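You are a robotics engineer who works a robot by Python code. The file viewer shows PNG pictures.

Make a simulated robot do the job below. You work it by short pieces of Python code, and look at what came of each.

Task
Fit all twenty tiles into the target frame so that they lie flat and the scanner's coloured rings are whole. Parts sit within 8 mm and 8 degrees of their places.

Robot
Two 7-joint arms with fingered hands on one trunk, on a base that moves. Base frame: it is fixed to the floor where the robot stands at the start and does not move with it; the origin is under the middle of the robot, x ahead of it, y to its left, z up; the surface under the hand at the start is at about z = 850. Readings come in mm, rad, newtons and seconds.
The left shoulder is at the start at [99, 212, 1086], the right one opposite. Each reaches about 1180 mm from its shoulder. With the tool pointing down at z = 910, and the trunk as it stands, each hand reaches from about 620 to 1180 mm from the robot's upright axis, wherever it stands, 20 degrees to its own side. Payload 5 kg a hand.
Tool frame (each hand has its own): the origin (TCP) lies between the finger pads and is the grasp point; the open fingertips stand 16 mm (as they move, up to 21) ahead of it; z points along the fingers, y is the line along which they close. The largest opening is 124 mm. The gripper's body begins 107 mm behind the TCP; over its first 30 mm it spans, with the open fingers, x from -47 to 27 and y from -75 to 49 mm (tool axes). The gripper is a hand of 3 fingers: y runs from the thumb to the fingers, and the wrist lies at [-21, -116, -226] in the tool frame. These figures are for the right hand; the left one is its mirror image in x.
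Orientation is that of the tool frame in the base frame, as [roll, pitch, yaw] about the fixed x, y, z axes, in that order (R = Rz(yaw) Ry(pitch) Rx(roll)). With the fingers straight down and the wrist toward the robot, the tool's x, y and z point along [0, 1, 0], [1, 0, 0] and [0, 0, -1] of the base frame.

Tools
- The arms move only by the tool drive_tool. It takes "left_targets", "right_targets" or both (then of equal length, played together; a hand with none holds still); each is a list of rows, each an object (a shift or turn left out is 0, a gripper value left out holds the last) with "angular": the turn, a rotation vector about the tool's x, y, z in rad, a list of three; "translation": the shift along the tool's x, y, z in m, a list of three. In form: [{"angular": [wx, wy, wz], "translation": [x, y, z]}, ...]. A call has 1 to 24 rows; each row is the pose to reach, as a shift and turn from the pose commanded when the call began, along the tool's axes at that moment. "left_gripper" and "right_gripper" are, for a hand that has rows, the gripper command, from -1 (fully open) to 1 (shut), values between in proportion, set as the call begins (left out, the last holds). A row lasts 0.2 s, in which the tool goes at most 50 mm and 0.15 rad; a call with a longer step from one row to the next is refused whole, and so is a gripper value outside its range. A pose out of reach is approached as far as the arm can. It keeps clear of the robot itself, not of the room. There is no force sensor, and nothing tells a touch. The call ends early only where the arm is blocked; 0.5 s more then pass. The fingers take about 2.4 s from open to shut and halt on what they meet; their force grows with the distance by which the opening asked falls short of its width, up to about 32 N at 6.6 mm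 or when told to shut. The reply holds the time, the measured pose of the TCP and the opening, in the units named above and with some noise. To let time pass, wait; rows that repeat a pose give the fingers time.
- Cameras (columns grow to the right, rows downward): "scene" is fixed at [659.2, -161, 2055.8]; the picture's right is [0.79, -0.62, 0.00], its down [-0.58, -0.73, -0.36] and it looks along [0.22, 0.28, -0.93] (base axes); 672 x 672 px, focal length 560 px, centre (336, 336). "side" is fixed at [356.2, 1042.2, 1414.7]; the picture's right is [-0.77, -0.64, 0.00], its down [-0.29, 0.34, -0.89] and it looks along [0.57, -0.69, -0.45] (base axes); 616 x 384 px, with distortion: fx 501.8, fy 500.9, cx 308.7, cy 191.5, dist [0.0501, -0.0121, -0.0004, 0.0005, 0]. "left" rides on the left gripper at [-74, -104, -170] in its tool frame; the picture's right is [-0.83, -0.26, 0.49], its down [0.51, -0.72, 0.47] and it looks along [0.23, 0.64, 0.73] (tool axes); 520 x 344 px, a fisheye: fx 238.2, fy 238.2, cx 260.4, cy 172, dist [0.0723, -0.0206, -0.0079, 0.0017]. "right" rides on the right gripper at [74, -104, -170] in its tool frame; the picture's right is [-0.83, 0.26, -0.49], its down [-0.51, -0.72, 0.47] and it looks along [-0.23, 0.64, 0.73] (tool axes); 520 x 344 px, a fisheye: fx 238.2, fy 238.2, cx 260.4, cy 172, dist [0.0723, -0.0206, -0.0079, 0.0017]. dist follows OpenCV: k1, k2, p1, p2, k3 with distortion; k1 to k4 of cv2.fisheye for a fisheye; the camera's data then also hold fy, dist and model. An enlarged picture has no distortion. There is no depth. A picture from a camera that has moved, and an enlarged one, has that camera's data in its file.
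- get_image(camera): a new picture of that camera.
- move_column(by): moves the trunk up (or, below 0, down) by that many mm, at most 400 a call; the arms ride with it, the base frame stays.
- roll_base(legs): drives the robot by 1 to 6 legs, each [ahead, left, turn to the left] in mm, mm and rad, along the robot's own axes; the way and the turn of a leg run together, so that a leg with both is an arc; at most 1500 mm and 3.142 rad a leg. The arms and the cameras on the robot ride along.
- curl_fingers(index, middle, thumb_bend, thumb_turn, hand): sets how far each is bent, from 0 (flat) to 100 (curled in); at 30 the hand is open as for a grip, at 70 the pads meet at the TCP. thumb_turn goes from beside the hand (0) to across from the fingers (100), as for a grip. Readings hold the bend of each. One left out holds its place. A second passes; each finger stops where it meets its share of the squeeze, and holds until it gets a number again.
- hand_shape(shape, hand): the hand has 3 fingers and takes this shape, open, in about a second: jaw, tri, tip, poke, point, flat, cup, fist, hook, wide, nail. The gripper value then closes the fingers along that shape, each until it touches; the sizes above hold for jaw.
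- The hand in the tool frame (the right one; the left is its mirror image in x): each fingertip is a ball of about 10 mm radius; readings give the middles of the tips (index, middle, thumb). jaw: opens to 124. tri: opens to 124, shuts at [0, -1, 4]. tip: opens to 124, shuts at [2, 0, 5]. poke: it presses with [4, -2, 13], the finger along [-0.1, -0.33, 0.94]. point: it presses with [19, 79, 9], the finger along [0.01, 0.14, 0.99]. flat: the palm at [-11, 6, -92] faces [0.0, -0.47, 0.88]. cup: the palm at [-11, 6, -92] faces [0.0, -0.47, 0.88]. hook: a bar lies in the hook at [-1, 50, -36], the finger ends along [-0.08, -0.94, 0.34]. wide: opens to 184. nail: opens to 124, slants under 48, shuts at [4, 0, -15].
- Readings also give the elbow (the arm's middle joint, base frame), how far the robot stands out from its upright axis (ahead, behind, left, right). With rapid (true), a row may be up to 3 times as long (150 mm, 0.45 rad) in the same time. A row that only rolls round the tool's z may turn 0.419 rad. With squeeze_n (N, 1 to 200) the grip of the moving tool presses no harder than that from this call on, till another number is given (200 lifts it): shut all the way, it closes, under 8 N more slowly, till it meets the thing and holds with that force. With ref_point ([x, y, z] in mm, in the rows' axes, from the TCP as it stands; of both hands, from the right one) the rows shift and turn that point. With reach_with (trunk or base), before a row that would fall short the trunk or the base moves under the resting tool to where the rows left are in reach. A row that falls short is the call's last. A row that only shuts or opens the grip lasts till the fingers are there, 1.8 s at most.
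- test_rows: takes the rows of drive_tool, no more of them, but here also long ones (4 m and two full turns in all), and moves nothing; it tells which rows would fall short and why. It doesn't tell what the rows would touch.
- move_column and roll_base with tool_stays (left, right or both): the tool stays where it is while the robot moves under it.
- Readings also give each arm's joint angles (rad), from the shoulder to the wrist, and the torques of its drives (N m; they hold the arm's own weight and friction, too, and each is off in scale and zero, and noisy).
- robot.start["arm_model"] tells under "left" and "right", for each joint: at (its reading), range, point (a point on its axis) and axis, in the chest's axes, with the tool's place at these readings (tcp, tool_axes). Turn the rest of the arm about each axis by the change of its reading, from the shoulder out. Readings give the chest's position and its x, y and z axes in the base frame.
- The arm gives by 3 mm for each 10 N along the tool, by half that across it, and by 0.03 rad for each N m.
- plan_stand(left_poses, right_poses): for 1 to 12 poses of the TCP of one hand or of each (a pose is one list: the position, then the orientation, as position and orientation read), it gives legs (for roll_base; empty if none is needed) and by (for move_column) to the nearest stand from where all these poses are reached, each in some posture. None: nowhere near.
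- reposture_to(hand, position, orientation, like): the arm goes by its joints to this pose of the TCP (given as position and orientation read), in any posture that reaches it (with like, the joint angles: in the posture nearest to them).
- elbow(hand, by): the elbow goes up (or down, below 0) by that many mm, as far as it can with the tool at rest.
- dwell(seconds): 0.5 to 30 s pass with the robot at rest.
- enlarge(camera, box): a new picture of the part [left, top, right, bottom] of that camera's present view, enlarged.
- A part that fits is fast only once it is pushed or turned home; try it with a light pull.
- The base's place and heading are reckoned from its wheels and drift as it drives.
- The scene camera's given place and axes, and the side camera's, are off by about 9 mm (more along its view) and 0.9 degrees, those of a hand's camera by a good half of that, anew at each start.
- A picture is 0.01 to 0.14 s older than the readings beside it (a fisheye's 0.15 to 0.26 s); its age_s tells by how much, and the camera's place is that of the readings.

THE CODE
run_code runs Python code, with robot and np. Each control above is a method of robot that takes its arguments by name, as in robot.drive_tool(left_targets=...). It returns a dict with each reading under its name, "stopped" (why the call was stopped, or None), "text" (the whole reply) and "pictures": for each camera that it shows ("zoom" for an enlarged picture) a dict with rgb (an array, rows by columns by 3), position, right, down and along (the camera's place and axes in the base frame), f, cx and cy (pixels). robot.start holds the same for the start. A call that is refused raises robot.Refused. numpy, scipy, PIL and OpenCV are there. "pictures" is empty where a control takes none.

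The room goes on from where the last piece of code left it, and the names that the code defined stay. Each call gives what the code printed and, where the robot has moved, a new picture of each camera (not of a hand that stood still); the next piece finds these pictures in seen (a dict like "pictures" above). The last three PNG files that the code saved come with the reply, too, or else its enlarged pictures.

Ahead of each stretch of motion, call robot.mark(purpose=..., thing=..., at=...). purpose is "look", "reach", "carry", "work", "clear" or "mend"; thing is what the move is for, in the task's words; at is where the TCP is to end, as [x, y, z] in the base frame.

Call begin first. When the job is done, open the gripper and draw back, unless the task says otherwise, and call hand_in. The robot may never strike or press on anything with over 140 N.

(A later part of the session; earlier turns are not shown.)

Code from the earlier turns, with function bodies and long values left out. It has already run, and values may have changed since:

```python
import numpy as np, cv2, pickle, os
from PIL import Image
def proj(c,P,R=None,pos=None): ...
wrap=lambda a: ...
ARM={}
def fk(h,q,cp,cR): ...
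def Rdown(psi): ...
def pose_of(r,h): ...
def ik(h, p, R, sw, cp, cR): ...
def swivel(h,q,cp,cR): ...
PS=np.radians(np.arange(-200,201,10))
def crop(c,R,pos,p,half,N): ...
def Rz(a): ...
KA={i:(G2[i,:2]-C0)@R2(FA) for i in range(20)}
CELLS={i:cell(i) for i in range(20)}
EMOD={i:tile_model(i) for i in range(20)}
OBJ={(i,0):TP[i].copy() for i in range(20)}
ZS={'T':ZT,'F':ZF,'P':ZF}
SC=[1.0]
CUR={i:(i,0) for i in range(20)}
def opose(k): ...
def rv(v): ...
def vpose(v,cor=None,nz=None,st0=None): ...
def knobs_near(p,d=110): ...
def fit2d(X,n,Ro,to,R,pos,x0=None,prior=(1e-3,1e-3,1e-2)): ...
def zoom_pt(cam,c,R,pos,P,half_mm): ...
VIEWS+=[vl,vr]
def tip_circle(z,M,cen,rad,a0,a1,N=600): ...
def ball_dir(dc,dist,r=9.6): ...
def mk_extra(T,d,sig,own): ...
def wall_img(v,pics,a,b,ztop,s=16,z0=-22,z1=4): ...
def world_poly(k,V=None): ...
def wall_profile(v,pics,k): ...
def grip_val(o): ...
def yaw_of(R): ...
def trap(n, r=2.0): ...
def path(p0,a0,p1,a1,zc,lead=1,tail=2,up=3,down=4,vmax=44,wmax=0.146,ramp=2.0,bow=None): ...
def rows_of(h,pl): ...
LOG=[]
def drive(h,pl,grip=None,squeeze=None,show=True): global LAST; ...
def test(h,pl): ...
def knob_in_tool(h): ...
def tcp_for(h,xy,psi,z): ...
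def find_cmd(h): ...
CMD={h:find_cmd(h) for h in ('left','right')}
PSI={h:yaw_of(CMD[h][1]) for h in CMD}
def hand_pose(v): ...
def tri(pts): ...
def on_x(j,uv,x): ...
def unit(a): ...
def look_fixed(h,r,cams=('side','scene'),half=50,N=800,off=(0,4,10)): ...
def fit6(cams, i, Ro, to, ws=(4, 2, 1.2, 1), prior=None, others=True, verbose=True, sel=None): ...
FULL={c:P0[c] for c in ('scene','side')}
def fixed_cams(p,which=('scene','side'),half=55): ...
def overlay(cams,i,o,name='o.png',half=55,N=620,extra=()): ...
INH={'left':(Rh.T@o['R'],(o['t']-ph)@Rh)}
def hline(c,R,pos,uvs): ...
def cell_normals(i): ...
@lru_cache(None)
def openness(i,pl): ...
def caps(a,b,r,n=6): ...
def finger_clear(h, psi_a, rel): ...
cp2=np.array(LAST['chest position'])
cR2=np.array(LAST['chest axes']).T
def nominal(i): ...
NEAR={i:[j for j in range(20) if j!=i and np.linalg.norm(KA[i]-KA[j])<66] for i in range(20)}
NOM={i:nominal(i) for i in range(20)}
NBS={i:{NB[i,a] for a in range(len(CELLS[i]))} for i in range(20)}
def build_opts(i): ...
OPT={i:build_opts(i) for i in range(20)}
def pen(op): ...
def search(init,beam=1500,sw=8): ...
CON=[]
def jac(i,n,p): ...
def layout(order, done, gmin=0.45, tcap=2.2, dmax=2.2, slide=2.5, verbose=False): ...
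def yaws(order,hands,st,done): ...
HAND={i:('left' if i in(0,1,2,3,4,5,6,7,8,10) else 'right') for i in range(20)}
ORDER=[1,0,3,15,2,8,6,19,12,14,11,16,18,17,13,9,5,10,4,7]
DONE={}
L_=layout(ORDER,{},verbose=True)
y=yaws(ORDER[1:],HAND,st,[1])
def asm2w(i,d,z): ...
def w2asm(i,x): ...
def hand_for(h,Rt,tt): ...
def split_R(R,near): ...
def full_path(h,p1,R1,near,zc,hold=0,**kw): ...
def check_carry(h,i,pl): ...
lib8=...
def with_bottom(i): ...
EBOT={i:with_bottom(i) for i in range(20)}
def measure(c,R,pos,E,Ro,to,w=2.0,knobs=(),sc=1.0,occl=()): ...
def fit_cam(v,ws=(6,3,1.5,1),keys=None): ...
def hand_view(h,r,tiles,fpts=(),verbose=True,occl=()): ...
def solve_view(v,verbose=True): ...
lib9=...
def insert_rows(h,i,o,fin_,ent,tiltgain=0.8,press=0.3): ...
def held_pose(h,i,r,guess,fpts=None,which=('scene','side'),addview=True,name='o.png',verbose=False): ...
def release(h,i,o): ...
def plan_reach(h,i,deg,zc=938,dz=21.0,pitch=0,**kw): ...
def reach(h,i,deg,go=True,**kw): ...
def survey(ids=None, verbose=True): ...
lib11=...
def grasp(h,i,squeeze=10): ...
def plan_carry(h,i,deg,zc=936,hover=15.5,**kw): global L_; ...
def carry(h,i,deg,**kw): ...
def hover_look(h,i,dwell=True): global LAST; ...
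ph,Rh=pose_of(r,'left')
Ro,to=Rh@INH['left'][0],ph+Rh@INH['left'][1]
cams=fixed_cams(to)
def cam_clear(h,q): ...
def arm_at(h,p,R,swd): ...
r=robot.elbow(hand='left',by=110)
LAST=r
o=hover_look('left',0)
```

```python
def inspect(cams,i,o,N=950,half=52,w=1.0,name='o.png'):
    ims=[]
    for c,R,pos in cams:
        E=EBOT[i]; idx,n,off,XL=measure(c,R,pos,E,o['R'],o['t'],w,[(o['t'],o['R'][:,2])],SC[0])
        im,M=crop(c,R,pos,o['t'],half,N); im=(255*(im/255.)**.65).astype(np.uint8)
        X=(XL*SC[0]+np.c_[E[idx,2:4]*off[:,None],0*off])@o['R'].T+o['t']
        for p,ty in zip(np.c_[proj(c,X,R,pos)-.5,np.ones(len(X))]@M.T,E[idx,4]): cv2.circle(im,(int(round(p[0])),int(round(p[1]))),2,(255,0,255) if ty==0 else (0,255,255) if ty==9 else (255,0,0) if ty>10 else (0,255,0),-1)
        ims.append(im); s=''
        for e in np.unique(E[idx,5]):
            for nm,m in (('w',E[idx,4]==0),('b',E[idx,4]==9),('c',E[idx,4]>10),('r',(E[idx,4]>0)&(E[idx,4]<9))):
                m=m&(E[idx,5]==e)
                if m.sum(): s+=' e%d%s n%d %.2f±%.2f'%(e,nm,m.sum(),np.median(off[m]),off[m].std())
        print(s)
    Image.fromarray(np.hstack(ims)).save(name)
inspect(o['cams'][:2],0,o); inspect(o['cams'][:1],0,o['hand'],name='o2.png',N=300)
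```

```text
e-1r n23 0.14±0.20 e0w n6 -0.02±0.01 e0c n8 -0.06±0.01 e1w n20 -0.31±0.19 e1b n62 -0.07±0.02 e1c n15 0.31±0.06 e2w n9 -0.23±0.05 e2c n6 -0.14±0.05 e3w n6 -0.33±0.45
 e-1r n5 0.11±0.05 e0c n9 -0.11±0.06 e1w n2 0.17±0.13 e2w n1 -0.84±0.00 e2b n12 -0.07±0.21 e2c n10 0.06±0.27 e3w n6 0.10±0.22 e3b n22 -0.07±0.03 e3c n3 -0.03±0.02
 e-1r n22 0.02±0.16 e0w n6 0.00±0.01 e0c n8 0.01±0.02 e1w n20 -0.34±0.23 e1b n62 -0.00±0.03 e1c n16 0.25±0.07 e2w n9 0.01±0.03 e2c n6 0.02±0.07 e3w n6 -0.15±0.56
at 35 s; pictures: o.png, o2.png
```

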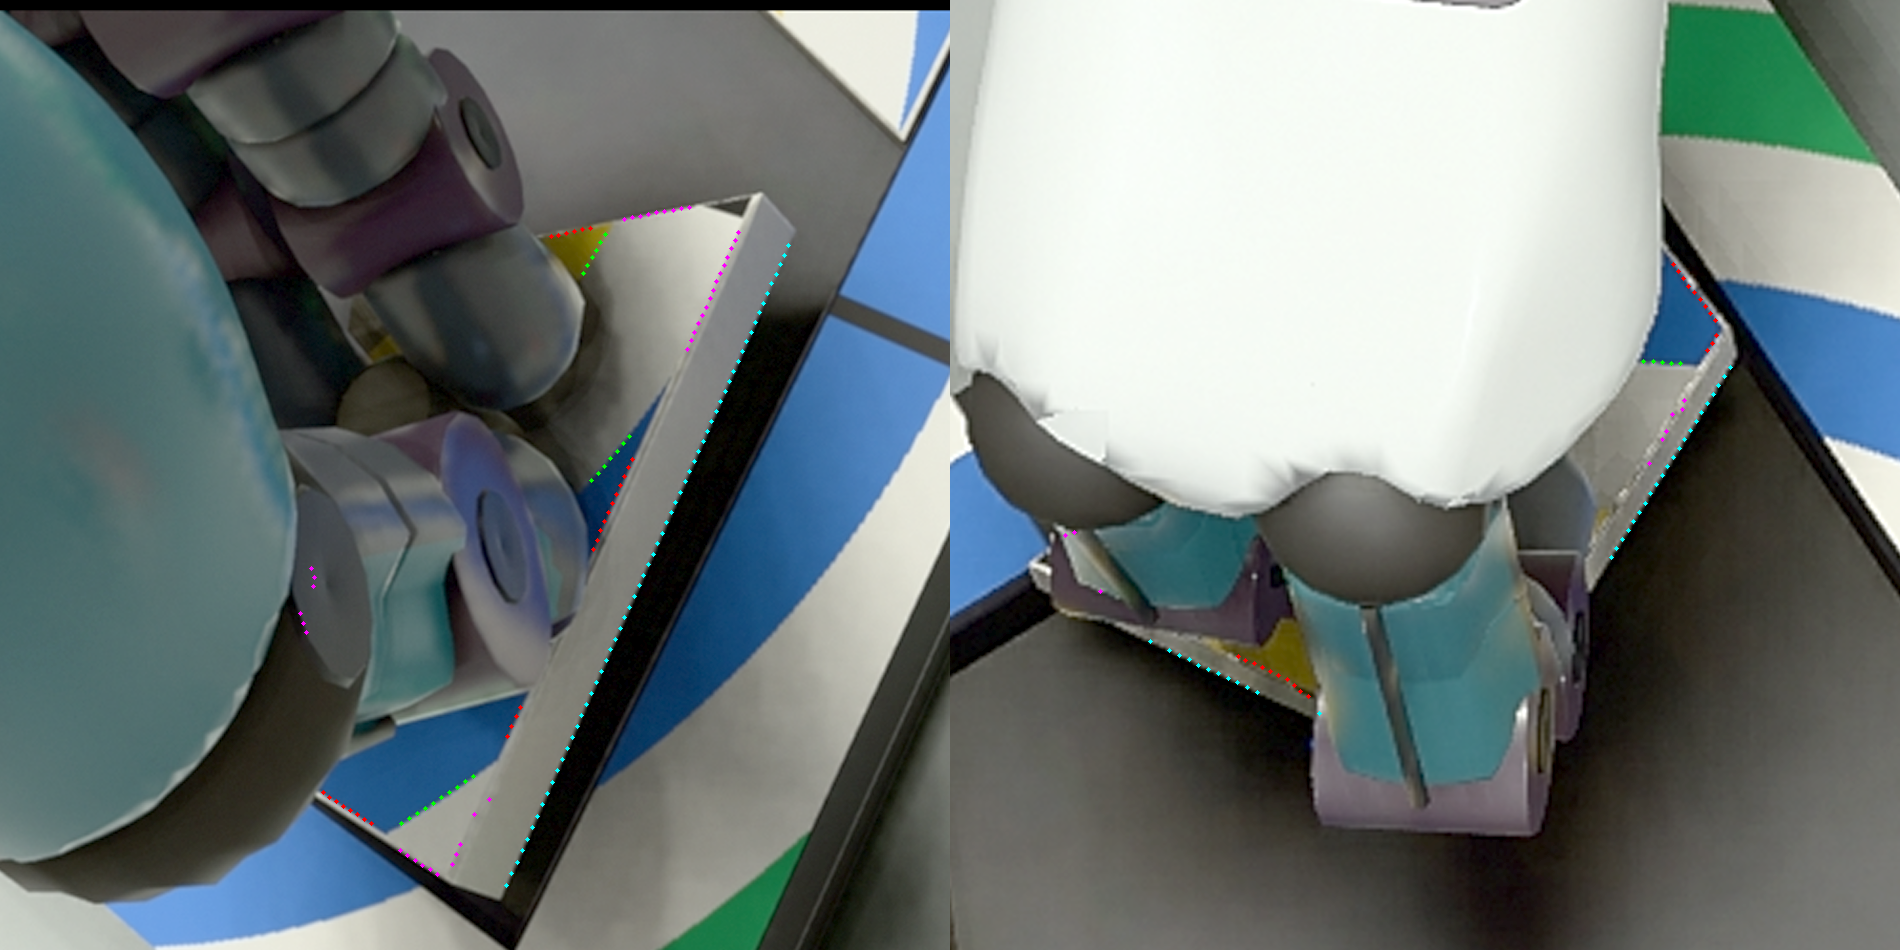

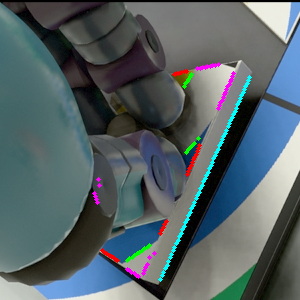

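```python
lib8=lib8.replace("    for V,z0 in occl:","""    if len(HOCC):
        vv_=HOCC[:,:3]-pos; al_=d@vv_.T; ok&=~(((vv_**2).sum(1)-al_**2<HOCC[:,3]**2)&(al_>0)&(al_<np.linalg.norm(X-pos,axis=1)[:,None])).any(1)
    if NONEAR[0]: ok&=~((E[:,4]==0)&(E[:,5]<100)&(sl>0.08))
    for V,z0 in occl:"""); exec(lib8); HOCC=np.zeros((0,4)); NONEAR=[False]
HANDS_=np.array(caps((0,-12,5),(0,-20,-24),10.3)+caps((-6,-20,-24),(6,-20,-24),11,3)+caps((0,-20,-24),(0,-37,-56),11.5)+caps((0,-37,-56),(0,-45,-100),15)+caps((-8,10,5),(-9,18,-14),10)+caps((-9,18,-14),(-8,30,-46),10.5)+caps((-8,30,-46),(-8,35,-97),11)+caps((16,12,5),(15.5,27.6,-7.5),10)+caps((15.5,27.6,-7.5),(16,47,-38),10.5)+caps((16,47,-38),(16,42,-97),11)+caps((5,25,-105),(15,-50,-150),22))
def set_occ(h,ph,Rh):
    global HOCC
    HOCC=np.zeros((0,4)) if h is None else np.c_[(HANDS_[:,:3]*[1 if h=='left' else -1,1,1])@Rh.T+ph,HANDS_[:,3]]
lib9=lib9.replace("    o1=fit6(cams[:1],i,Ro,to); o=fit6(cams,i,o1['R'],o1['t'],ws=(1.5,1,1));","    set_occ(h,ph,Rh); o1=multi_fit(cams[:1],i,Ro,to); NONEAR[0]=True; o1=fit6(cams[:1],i,o1['R'],o1['t'],ws=(1,1)) or o1; o=fit6(cams,i,o1['R'],o1['t'],ws=(1.5,1,1)); NONEAR[0]=False; set_occ(None,0,0);")
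lib9=lib9.replace("hs=[max(h0-2.5,14.0) if h0>14.5 else h0,10.5,6,2.5,0.8,-press]; us=[0,0,0,.45,1,1]","hs=[h0-.5,max(h0-3,13.5) if h0>14 else h0,10,6,2.5,0.8,-press]; us=[0,0,0,0,.45,1,1]")
lib9+=r'''
def multi_fit(cams,i,Ro,to):
    best=None
    for da in (0,.06,-.06):
        for ws in ((4,2,1.2,1),(2,1.2,1)):
            o=fit6(cams,i,Rz(da)@Ro,to,ws=ws,prior=(Ro,to,np.r_[.06,.06,.2,5,5,3]),verbose=False)
            if o is not None and (best is None or sum(o['n'])*o['frac']>sum(best['n'])*best['frac']): best=o
    return best
def insert(h,i,o,tiltgain=.9,look=True):
    pl=insert_rows(h,i,o,L_[i][0],L_[i][1],tiltgain=tiltgain); drive(h,pl)
    if look: return held_pose(h,i,LAST,asm2w(i,L_[i][0],ZS['P']),addview=False,name='o2.png')
'''
exec(lib9)
set_occ('left',*hand_pose(o['view'])); NONEAR[0]=True; cams=o['cams'][:2]; o1=fit6(cams[:1],0,o['R'],o['t'],ws=(1.5,1,1)); o=fit6(cams,0,o1['R'],o1['t'],ws=(1.5,1,1)); NONEAR[0]=False; set_occ(None,0,0)
robot.mark(purpose='carry',thing='tile',at=(CMD['left'][0]-[0,0,17]).round().tolist())
o2=insert('left',0,o)
```

```text
tile 0 t [804.36 293.31 884.65] yaw -1.15 tilt [ 2.85 -1.92] n [128] frac 1.00 rms 0.07 sd [0.44 0.93 0.45] [0.06 0.24 0.48]
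  tile 0 t [804.3  293.61 885.22] yaw -1.25 tilt [ 3.28 -1.87] n [129, 61] frac 0.99 rms 0.11 sd [0.34 0.19 0.1 ] [0.04 0.04 0.09]
left t 36.4 pos [805.3 298.1 887.3] err [-0.9 -0.4 -0.1] [ 0.6 -3.4 -1.2] open 2.6 elbow [ 614.  685. 1125.] q [ 1.5   0.77 -1.29  1.72  1.91 -1.55 -1.51] chest z 1292.5
  tile 0 t [806.29 295.05 869.32] yaw -4.13 tilt [ 1.64 -1.53] n [65] frac 1.00 rms 0.05 sd [0.87 0.85 0.52] [0.06 0.36 0.52]
  tile 0 t [806.42 294.66 868.89] yaw -5.16 tilt [1.28 0.05] n [66, 39, 0] frac 0.95 rms 0.13 sd [0.8  0.19 0.14] [0.05 0.09 0.12]
  frame pts 978 nz [ 0.7 -4.6 -1.3 -0.9 -0.7  0.8] in hand [ 3.9 -0.2 19.1] [-0.6  2.4] asm [ 0.12 -0.03 -0.17] height 1.20
at 36 s; pictures: scene, left, side, o2.png
```

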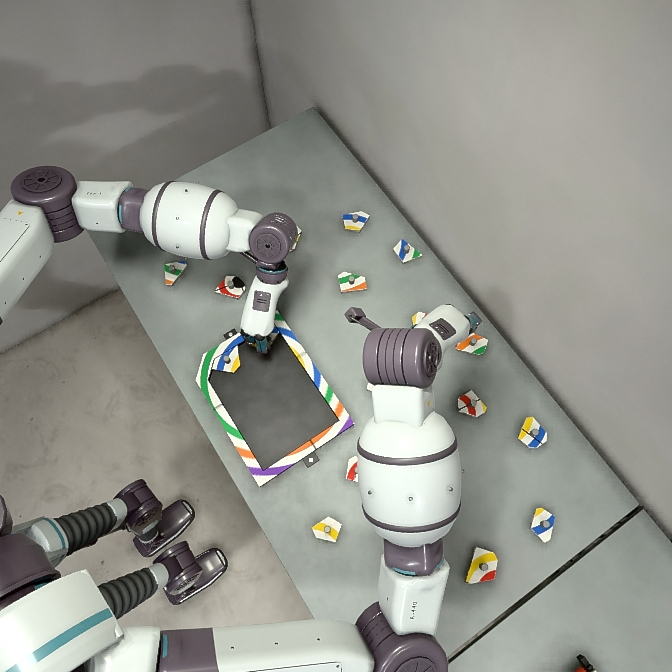

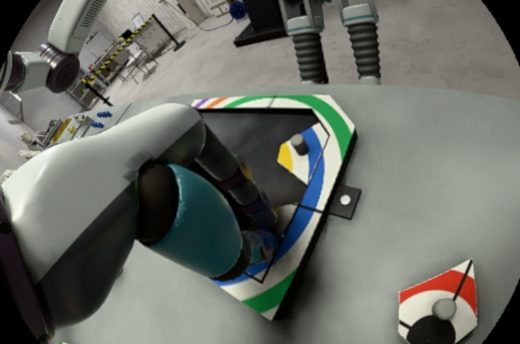

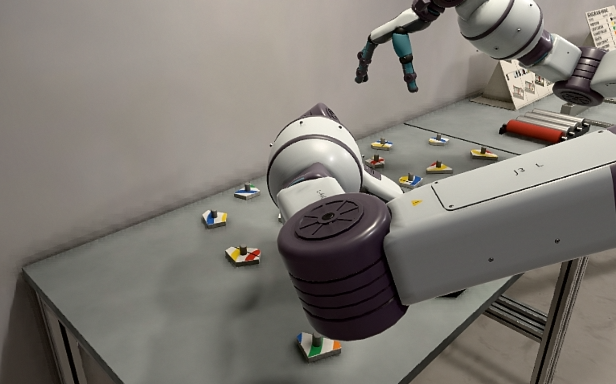

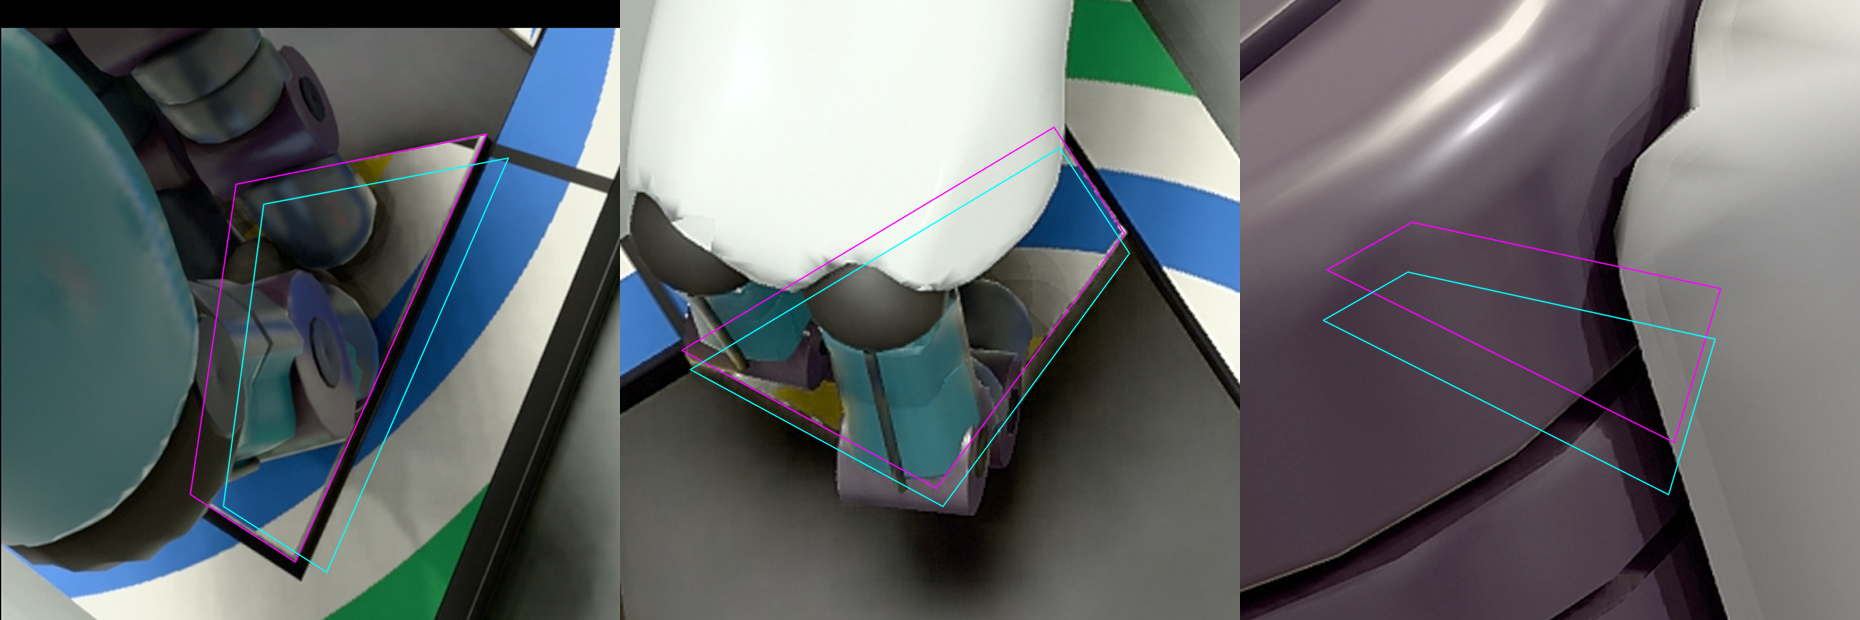

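```python
def quality(h,p,angs,swd):
    R=np.array([Rdown(a) for a in angs]); q,E,ok=ik(h,np.broadcast_to(p,(len(angs),3)),R,np.full(len(angs),np.radians(swd)),cp2,cR2); rg=ARM[h]['rng']
    m=np.minimum(q-rg[:,0],rg[:,1]-q); m[:,3]=np.minimum(m[:,3]*2,q[:,3]-0.35); m=m.min(1); m[~ok]=-1
    cc=np.array([cam_clear(h,x) for x in q]); return m,np.where(cc[:,0]>50,cc[:,1],110)
def build_opts(i,h,swd):
    out=[]; s=1 if h=='right' else -1
    m1,c1=quality(h,np.r_[OBJ[i,0][:2],883],PS,swd); D0=wrap(OBJ['F'][2]-OBJ[i,0][2]+s*np.radians(3.5))
    for D in (D0,D0-np.sign(D0)*2*np.pi):
        if abs(D)>3.4: continue
        m2,c2=quality(h,np.r_[nominal(i),900],PS+D,swd)
        for k,a in enumerate(PS):
            m=min(m1[k],m2[k]); b=a+D
            if m<-0.25 or max(s*a,s*b)>2.8 or min(s*a,s*b)<-1.9: continue
            if i==4 and not(0.3<a<0.8): continue
            if i==9 and abs(a)>1.0: continue
            c=40*max(0,0.5-m)+4*max(0,max(s*a,s*b)-2.0)+6*max(0,-1.0-min(s*a,s*b))+abs(D)/.146+.4*max(0,70-c1[k])+.8*max(0,75-c2[k])
            out.append((h,a,b,c,{j:finger_clear(h,b-OBJ['F'][2],KA[j]-KA[i]) for j in NEAR[i]})); QI[i,h,round(a,3),round(b,3)]=(m1[k],m2[k],c1[k],c2[k])
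    return out
QI={}
def replan(sw,skip=()):
    global OPT,YP
    rest=[j for j in ORDER if j not in DONE and j not in skip]
    OPT={i:build_opts(i,HAND[i],sw[HAND[i]]) for i in rest}
    y=yaws(rest,HAND,{h:(CMD[h][0][:2],PSI[h]) for h in CMD},list(DONE)+list(skip)); YP={i:(np.degrees(a),np.degrees(b)) for i,h,a,b,cl in y[2]}
    for i,h,a,b,cl in y[2]: print(i,h,'%.0f > %.0f fingers %.1f'%(np.degrees(a),np.degrees(b),cl),np.round(QI[i,h,round(a,3),round(b,3)],2))
replan({'left':-12,'right':-20},skip=[0])
```

```text
3 left -120 > -45 fingers 9.0 [  0.36   0.4   63.69 110.  ]
15 right 130 > -6 fingers 9.0 [  0.2    0.23  56.47 110.  ]
2 left -70 > 37 fingers 5.7 [  0.31  -0.12  86.   110.  ]
8 left -80 > -74 fingers 9.0 [  0.49   0.49  97.6  110.  ]
6 left 50 > -123 fingers 9.0 [  0.16   0.7  110.    77.05]
19 right 110 > -10 fingers 9.0 [  0.22   0.2   56.04 110.  ]
12 right 10 > 3 fingers 9.0 [  0.81   0.13 110.   110.  ]
14 right -20 > 79 fingers 4.7 [  0.34   0.67 110.   110.  ]
11 right 90 > 11 fingers 9.0 [  0.6    0.37  66.96 110.  ]
16 right 160 > -6 fingers 7.8 [9.000e-02 9.000e-02 5.028e+01 1.100e+02]
18 right -10 > 109 fingers 9.0 [  0.52   0.56 110.    97.21]
17 right 90 > 69 fingers 6.2 [  0.28   0.38  63.52 110.  ]
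13 right 60 > 46 fingers 9.0 [  0.4    0.45  83.31 110.  ]
9 right -40 > 114 fingers 9.0 [  0.54   0.57 110.    85.18]
5 left -90 > -59 fingers 9.0 [  0.66   0.45  72.25 110.  ]
10 left -10 > -78 fingers 7.9 [  0.66   0.79 110.   110.  ]
4 left 20 > 4 fingers 9.0 [  0.67   0.31 110.   110.  ]
7 left -40 > -17 fingers 9.0 [  1.1    0.52 110.   110.  ]
at 36 s; pictures: none, as the robot has not moved
```

```python
for b in (37,57,77,97):
    for swd in (-10,10,30):
        q,E,ok=arm_at('left',np.r_[NOM[2],900],Rdown(np.radians(b)),swd); print(b,swd,ok,q.round(2),E.round())
release('left',0,o2)
r=reach('left',3,-120); print('swivel',np.degrees(swivel('left',np.array(r['left_joint angles']),cp2,cR2)))
survey(); look_fixed('left',r,cams=('scene','left'))
```

```text
37 -10 True [ 1.54  0.69 -1.65  2.49  0.63 -2.1   2.32] [ 640.  651. 1118.]
37 10 True [ 1.93  0.6  -2.03  2.49  0.83 -1.88  2.59] [ 696.  619. 1250.]
37 30 True [ 2.23  0.42 -2.32  2.49  0.94 -1.61  2.81] [ 723.  546. 1374.]
57 -10 True [ 1.58  0.61 -1.65  2.41  0.88 -2.22  2.72] [ 665.  618. 1122.]
57 10 True [ 1.94  0.53 -2.    2.41  1.08 -1.94  2.93] [ 713.  588. 1254.]
57 30 True [ 2.23  0.36 -2.28  2.41  1.21 -1.63  3.07] [ 733.  517. 1378.]
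77 -10 True [ 1.59  0.56 -1.62  2.32  1.14 -2.25  3.1 ] [ 678.  599. 1125.]
77 10 True [ 1.94  0.49 -1.96  2.32  1.32 -1.94 -3.06] [ 721.  571. 1256.]
77 30 True [ 2.23  0.33 -2.25  2.32  1.44 -1.62 -2.99] [ 736.  505. 1379.]
97 -10 True [ 1.6   0.54 -1.59  2.23  1.37 -2.22 -2.84] [ 683.  592. 1128.]
97 10 True [ 1.94  0.48 -1.94  2.23  1.52 -1.9  -2.8 ] [ 722.  569. 1257.]
97 30 True [ 2.23  0.34 -2.23  2.23  1.65 -1.58 -2.8 ] [ 736.  506. 1379.]
reach left 3 14 rows; every row is in reach
left t 41.0 pos [1007.2  473.7  881.9] err [ 0.2  1.  -0.8] [ 3.6 -0.9  0.6] open 18.9 elbow [ 650.  652. 1154.] q [ 1.6   0.68 -1.23  1.    1.9  -1.66 -1.81] chest z 1292.8
swivel -12.63841360174483
  placed 1 278 0.08 moved [0.11 0.01 0.01] asm [0.55 0.82 0.08]
  placed 0 246 0.06 moved [0.33 0.04 0.08] asm [ 0.44  0.04 -0.09]
at 41 s; pictures: scene, left, side, o.png
```

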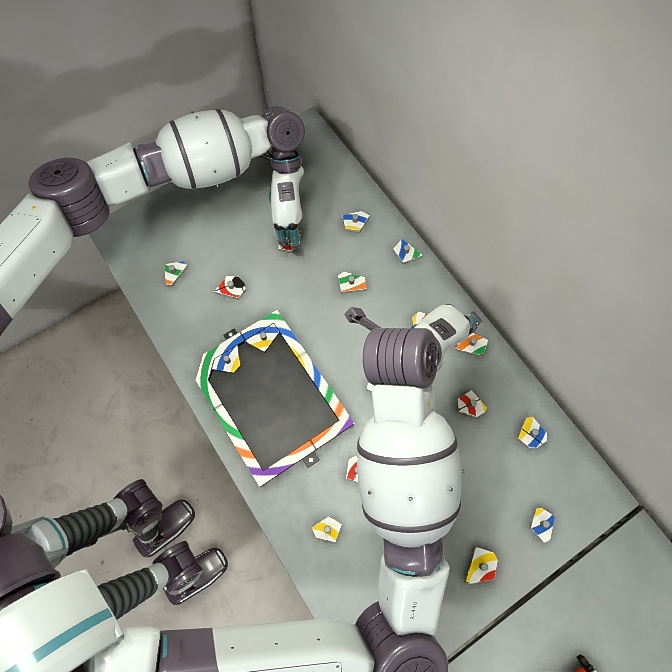

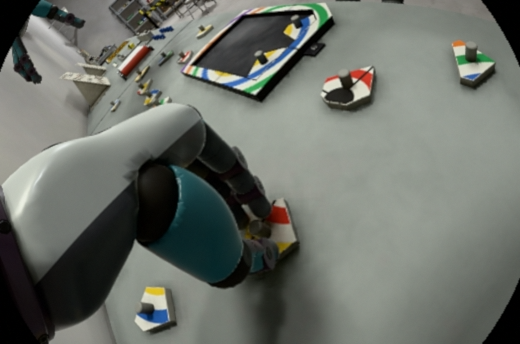

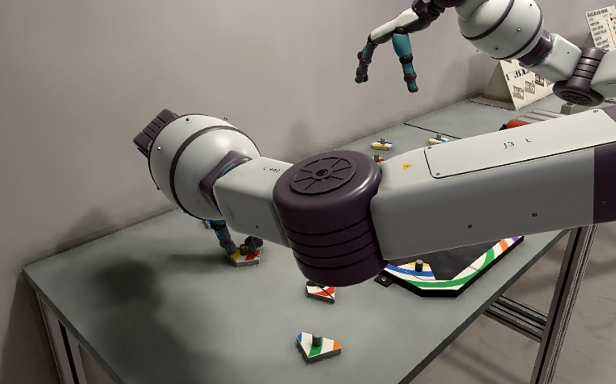

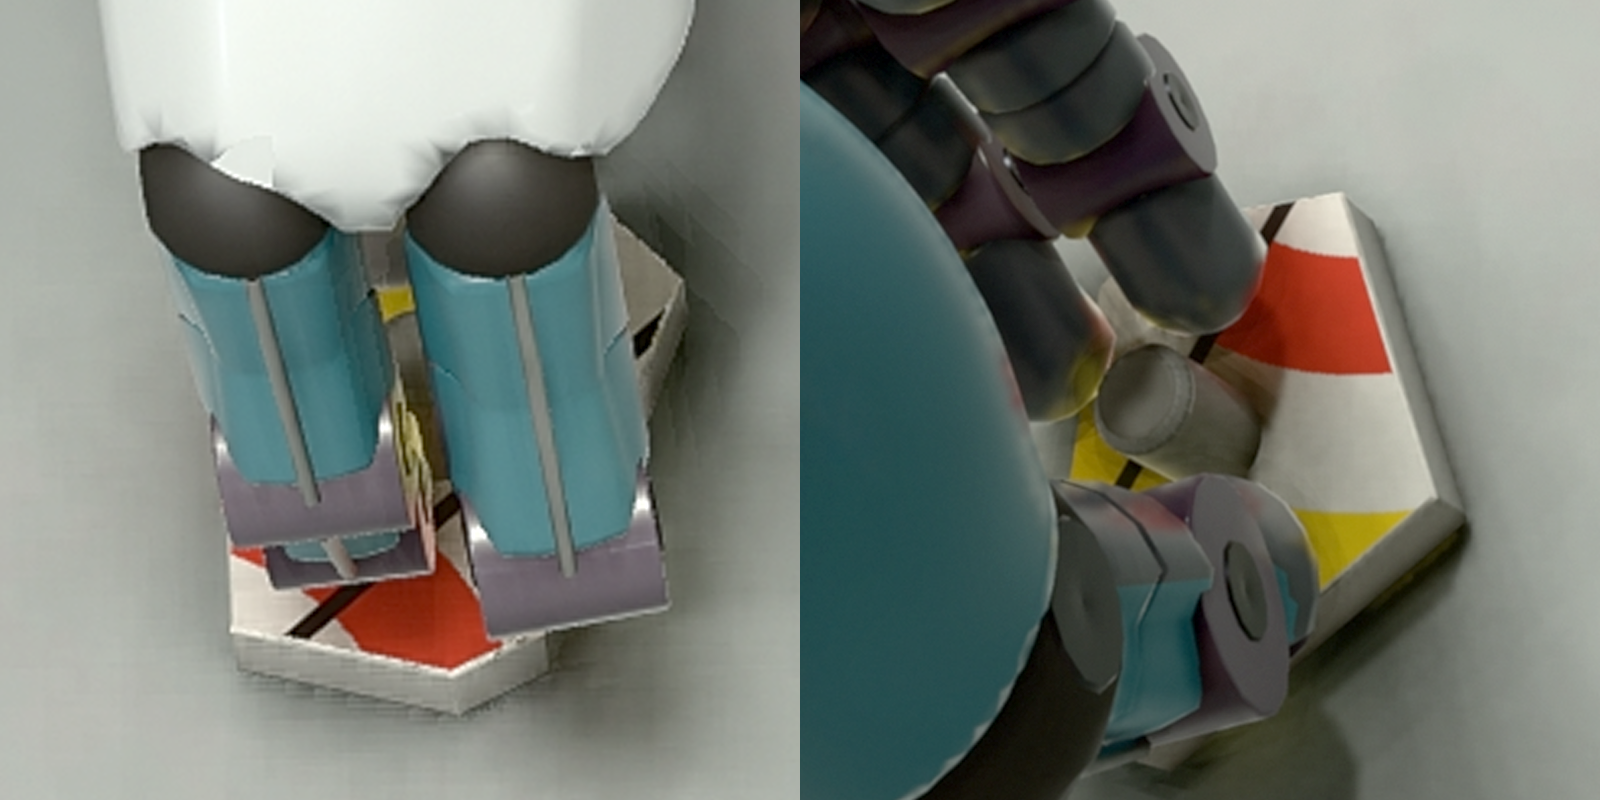

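```python
lib11=lib11.replace("r=drive(h,[CMD[h]],grip=1.0,squeeze=squeeze); print('  tips',r[h+'_fingertips'])","global LAST\n    drive(h,[CMD[h]],grip=1.0,squeeze=squeeze,show=False); r=LAST=robot.dwell(seconds=0.5); print('  tips',r[h+'_fingertips'],'opening',r[h+'_opening'])")
lib11=lib11.replace("    g=ph+Rh@np.r_[KN[h],21.]\n","    g=ph+Rh@np.r_[KN[h],21.]; set_occ(h,ph,Rh)\n").replace("    o=best; INH[h]=","    NONEAR[0]=True; o=fit6([(z,R,pos)],i,best['R'],best['t'],ws=(1,1),prior=(Ro,g,np.r_[.03,.03,.2,3,3,1.5]),verbose=False); NONEAR[0]=False; set_occ(None,0,0)\n    INH[h]=")
exec(lib11); HAND[2]='right'; HAND[8]='right'
g=grasp('left',3)
o=carry('left',3,-45)
```

```text
tips [[-8.0, 8.8, 5.2], [15.3, 10.1, 4.9], [0.1, -12.8, 2.9]] opening 3.2
  in hand [ 5.6  2.3 20.4] tilt [-2.6 -0.9] turned 3.4 shift [ 2.2  0.3 -0.2] n [108] frac 0.99
3:2.0 15:1.4 2:2.2 8:2.2 6:2.2 19:2.2 12:1.8 14:1.7 11:2.2 16:2.2 18:2.2 17:2.2 13:1.9 9:1.6 5:1.6 10:1.9 4:1.6 7:1.6
carry left 3 14 rows to -45 deg; clear 6.1; every row is in reach final [-0.18  0.38  0.04] entry [ 0.4  -2.12]
left t 46.1 pos [752.4 275.1 904.1] err [-0.8  0.4  0.2] [0.8 0.9 0.6] open 2.5 elbow [ 509.  777. 1143.] q [ 1.38  1.06 -1.3   2.3   0.94 -0.99  0.52] chest z 1292.5
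BA rms 0.146 Z {'T': np.float64(861.58), 'F': np.float64(867.55), 'P': np.float64(867.55)} sdZ 0.87 sc 1.0015 F [761.56 216.45] -4.95 [0.33 0.33]
  tile 3 t [755.29 276.53 883.39] yaw -4.17 tilt [0.9 4.2] n [144] frac 0.99 rms 0.06 sd [0.28 0.27 0.12] [0.13 0.04 0.28]
  tile 3 t [755.63 276.44 882.65] yaw -4.18 tilt [0.72 4.36] n [144, 122, 6] frac 0.99 rms 0.08 sd [0.16 0.21 0.09] [0.03 0.02 0.07]
  frame pts 1328 nz [-1.3 -1.6 -1.9 -1.7 -0.5  0.5] in hand [ 5.6  2.6 22.2] [-0.1  2.7] asm [-2.28 -2.78  0.77] height 15.10
at 47 s; pictures: scene, left, side, g.png, o.png
```

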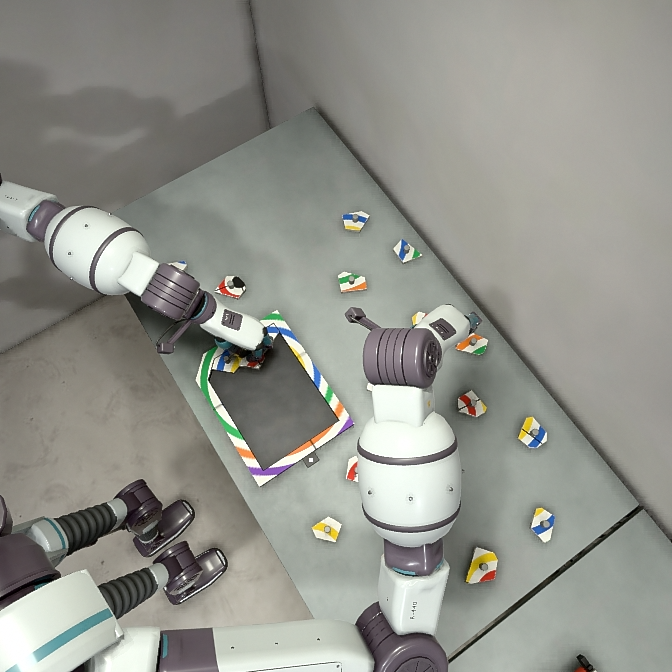

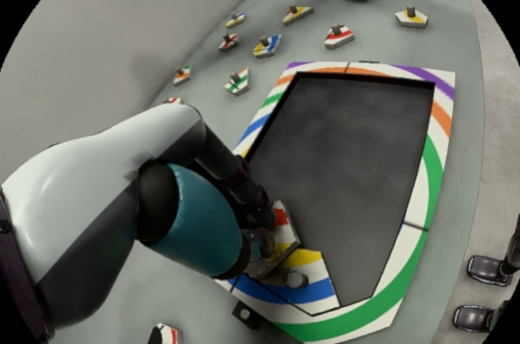

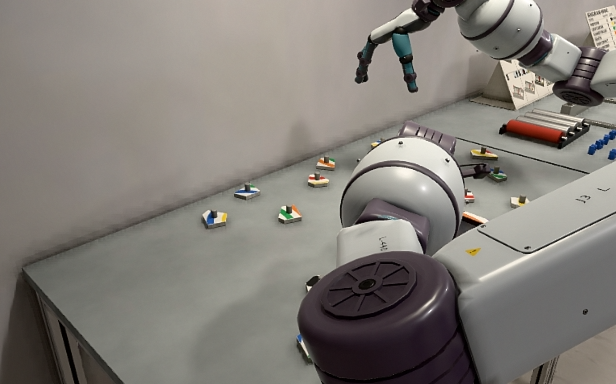

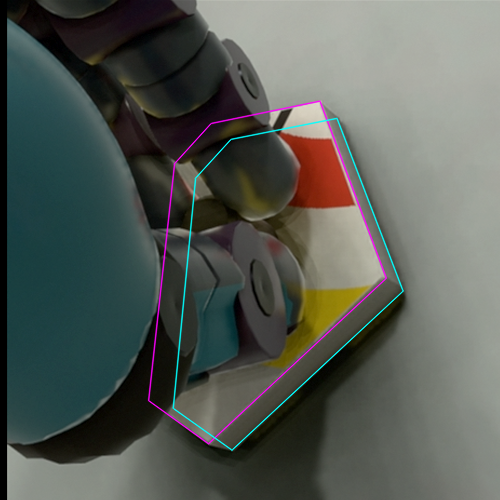

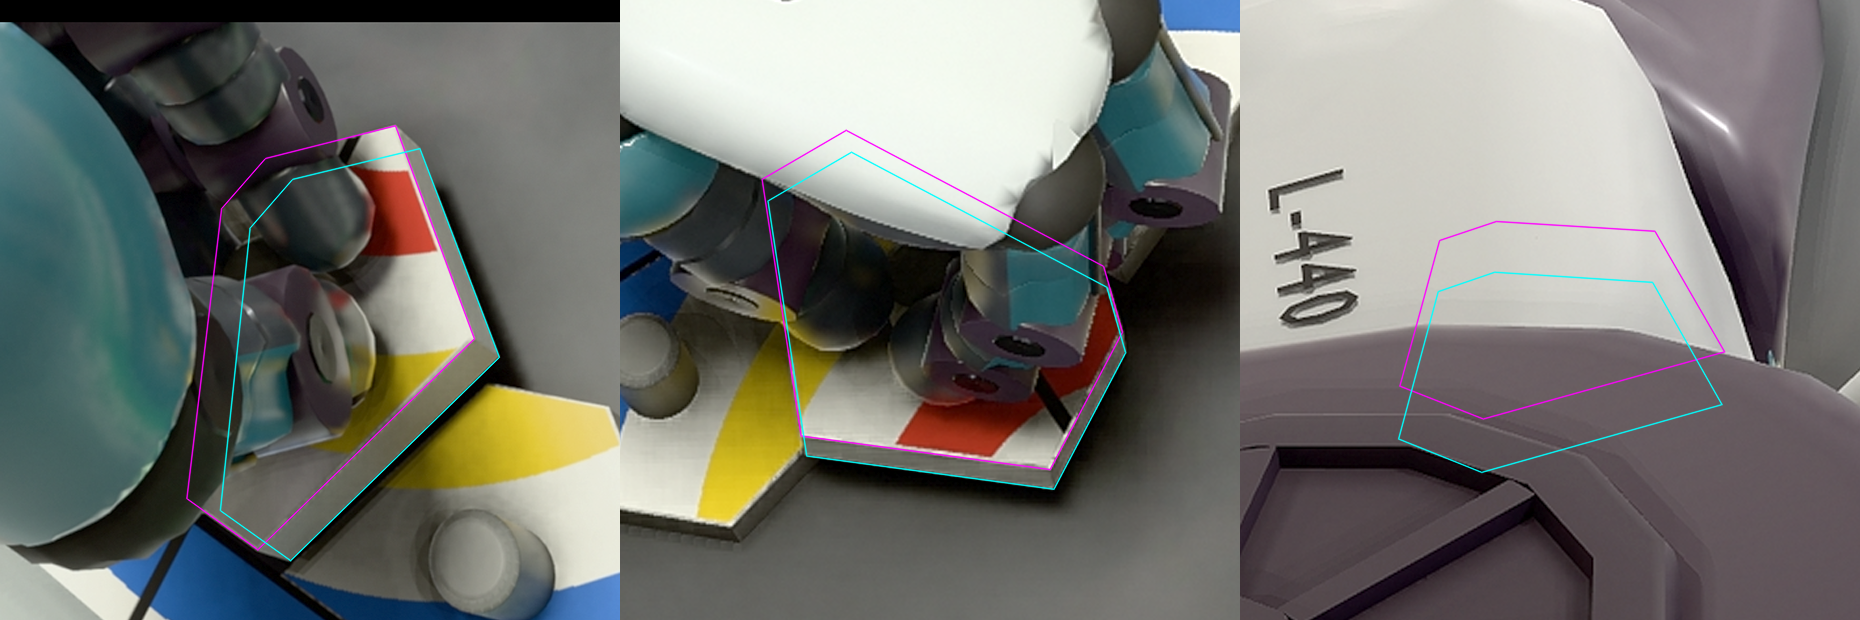

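```python
def resync():
    for i,d in DONE.items():
        R_,t_=asm2w(i,d,0); OBJ[CUR[i]]=np.r_[t_[:2],OBJ['F'][2]+d[2]]
resync()
o2=insert('left',3,o)
```

```text
left t 48.5 pos [754.2 277.4 889.1] err [ 0.1 -0.6  0.8] [-0.1  4.2  2.8] open 0.1 elbow [ 494.  783. 1139.] q [ 1.34  1.09 -1.33  2.31  0.83 -0.91  0.53] chest z 1292.7
  tile 3 t [758.17 279.21 867.66] yaw -0.62 tilt [ 0.53 -1.42] n [114] frac 1.00 rms 0.09 sd [0.31 0.35 0.19] [0.15 0.06 0.27]
  tile 3 t [758.29 279.22 867.41] yaw -0.73 tilt [ 0.22 -1.  ] n [115, 73, 2] frac 0.95 rms 0.09 sd [0.23 0.3  0.15] [0.06 0.03 0.11]
  frame pts 1404 nz [-2.5 -2.1 -2.4 -1.6  0.2 -0.1] in hand [ 5.4  2.  21.7] [-1.4  1.8] asm [0.13 0.22 4.23] height -0.14
at 49 s; pictures: scene, left, side, o2.png
```

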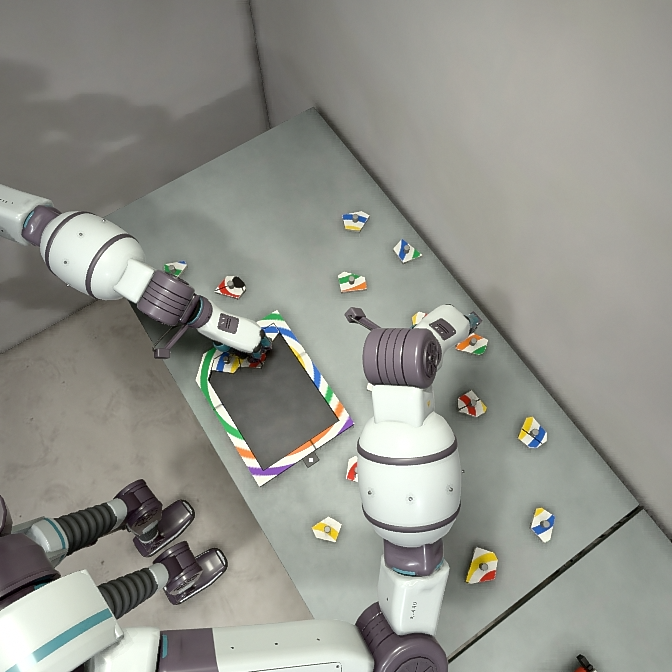

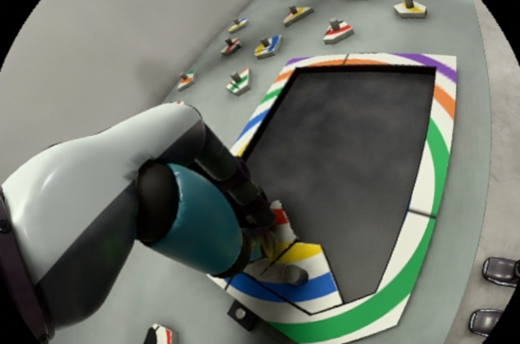

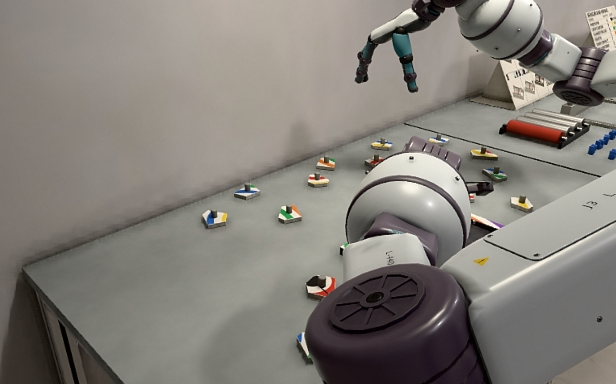

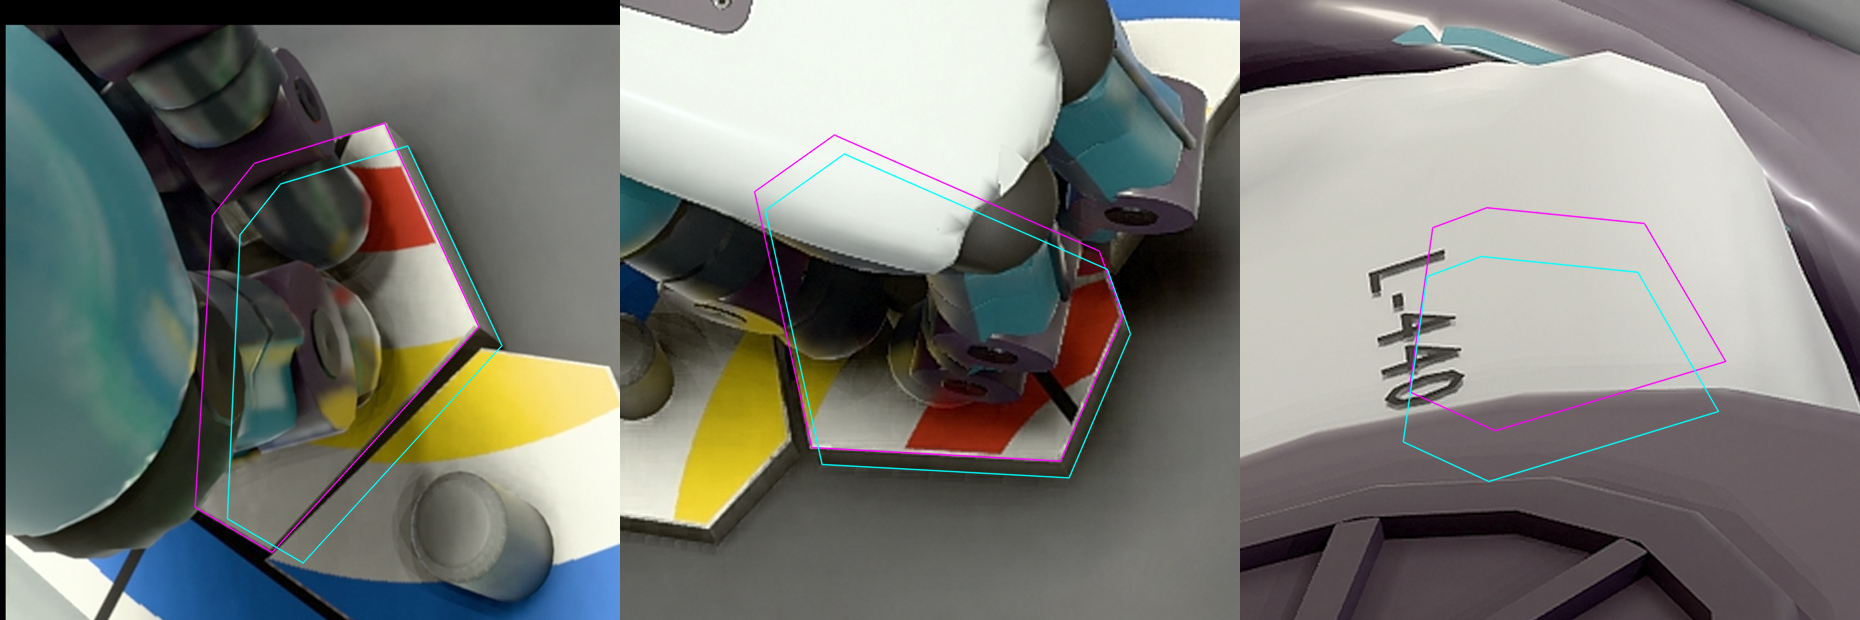

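```python
def neighbours(o,i,ids=None,verbose=True,update=True):
    v=o['view']; R,pos=vpose(v); Rs,ps=vpose(VIEWS[0]); h=v['cam']; resync(); set_occ(h,*hand_pose(v)); res={}
    occ=[((np.c_[CELLS[i],np.zeros(len(CELLS[i]))]@o['R'].T+o['t'])[:,:2],o['t'][2])] if o['t'][2]-ZS['P']>5 else []
    for j in (ids if ids is not None else [j for j in NBS[i] if j in DONE]):
        k=CUR[j]; Ro,to=opose(k); to0=to; Ro0=Ro
        cams=[(zoom_pt(h,v['full'],R,pos,to,52),R,pos),(zoom_pt('scene',FULL['scene'],Rs,ps,to,55),Rs,ps)]; cams=[c for c in cams if c[0] is not None]
        kn=knobs_near(to)+[(o['t'],o['R'][:,2])]
        for w in (2,1.2,1):
            X=[];N=[];Pc=[];cnt=[]
            for c,R_,p_ in cams:
                idx,n,off,XL=measure(c,R_,p_,EMOD[j],Ro,to,w,kn,SC[0],occ); X.append(XL);N.append(n@R_);Pc.append(np.tile(p_,(len(idx),1))); cnt.append(len(idx))
            X=np.vstack(X);N=np.vstack(N);Pc=np.vstack(Pc)
            if len(X)<15: break
            x,r,H=fit2d(X,N,Ro,to,np.eye(3),Pc,prior=(.05,.05,2)); Ro=Rz(x[2])@Ro; to=to+np.r_[x[:2],0]
        else:
            sd=(np.sqrt(np.diag(np.linalg.inv(H)))*[1,1,30]).max(); fr=(abs(r)<.4).mean(); d=w2asm(j,np.r_[to[:2],np.arctan2(Ro[1,0],Ro[0,0])]); ok=sd<.7 and fr>.8 and len(r)>35
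            if verbose: print('  nb',j,cnt,'frac %.2f sd %.2f'%(fr,sd),'asm',(d*[1,1,57.3]).round(2),'was',(DONE[j]*[1,1,57.3]).round(2),'' if ok else 'not used')
            if ok and update: DONE[j]=d
            continue
        if verbose: print('  nb',j,'hidden')
    set_occ(None,0,0); resync()
def clearances(i,d):
    out={}
    for a,b,nn,p,g in CON:
        if a==i and (b=='w' or b in DONE): x=g-jac(i,nn,p)@d+(0 if b=='w' else jac(b,nn,p)@DONE[b]); out.setdefault(b,[]).append(round(float(x),1))
        elif b==i and a in DONE: x=g+jac(i,nn,p)@d-jac(a,nn,p)@DONE[a]; out.setdefault(a,[]).append(round(float(x),1))
    return out
LAST=robot.dwell(.5) if False else robot.dwell(seconds=.5); print(LAST['left_fingertips'],LAST['left_opening'])
ph,Rh=hand_pose(o2['view']); INH['left']=(Rh.T@o2['R'],(o2['t']-ph)@Rh)
o3=held_pose('left',3,LAST,(o2['R'],o2['t']),addview=False); neighbours(o3,3); print(clearances(3,w2asm(3,np.r_[o3['t'][:2],o3['yaw']])))
print([ (np.round(l[2]['left_fingertips'],1).tolist()) for l in LOG[-3:]])
```

```text
[[-9.2, 7.1, 5.3], [14.6, 10.2, 5.3], [-1.2, -11.2, 2.8]] 1.8
  tile 3 t [758.07 279.06 867.62] yaw -0.87 tilt [ 0.5  -1.43] n [118] frac 1.00 rms 0.09 sd [0.31 0.34 0.19] [0.15 0.05 0.27]
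  tile 3 t [758.09 279.04 867.62] yaw -1.08 tilt [ 0.56 -1.29] n [116, 72, 1] frac 0.95 rms 0.10 sd [0.24 0.3  0.15] [0.05 0.03 0.12]
  frame pts 1409 nz [-2.8 -2.1 -2.1 -1.5  0.2 -0.2] in hand [ 4.9  1.9 21. ] [-1.9  1.8] asm [-0.05  0.02  3.88] height 0.07
  nb 0 [0, 93] frac 1.00 sd 0.48 asm [0.78 0.12 0.59] was [ 0.44  0.04 -0.09] 
  nb 1 [225, 194] frac 1.00 sd 0.12 asm [-1.01  0.37  0.85] was [0.55 0.82 0.08] 
{0: [3.4, 0.4], 1: [3.0, 0.5], 'w': [0.7, 1.9]}
[[[-9.3, 9.0, 4.5], [16.1, 10.6, 5.4], [0.1, -12.8, 2.9]], [[-8.3, 8.2, 5.0], [16.6, 10.3, 4.7], [-1.1, -11.9, 3.1]], [[-8.5, 8.5, 5.0], [16.6, 10.3, 4.7], [-1.2, -12.8, 3.9]]]
at 49 s; pictures: scene, side, o.png
```

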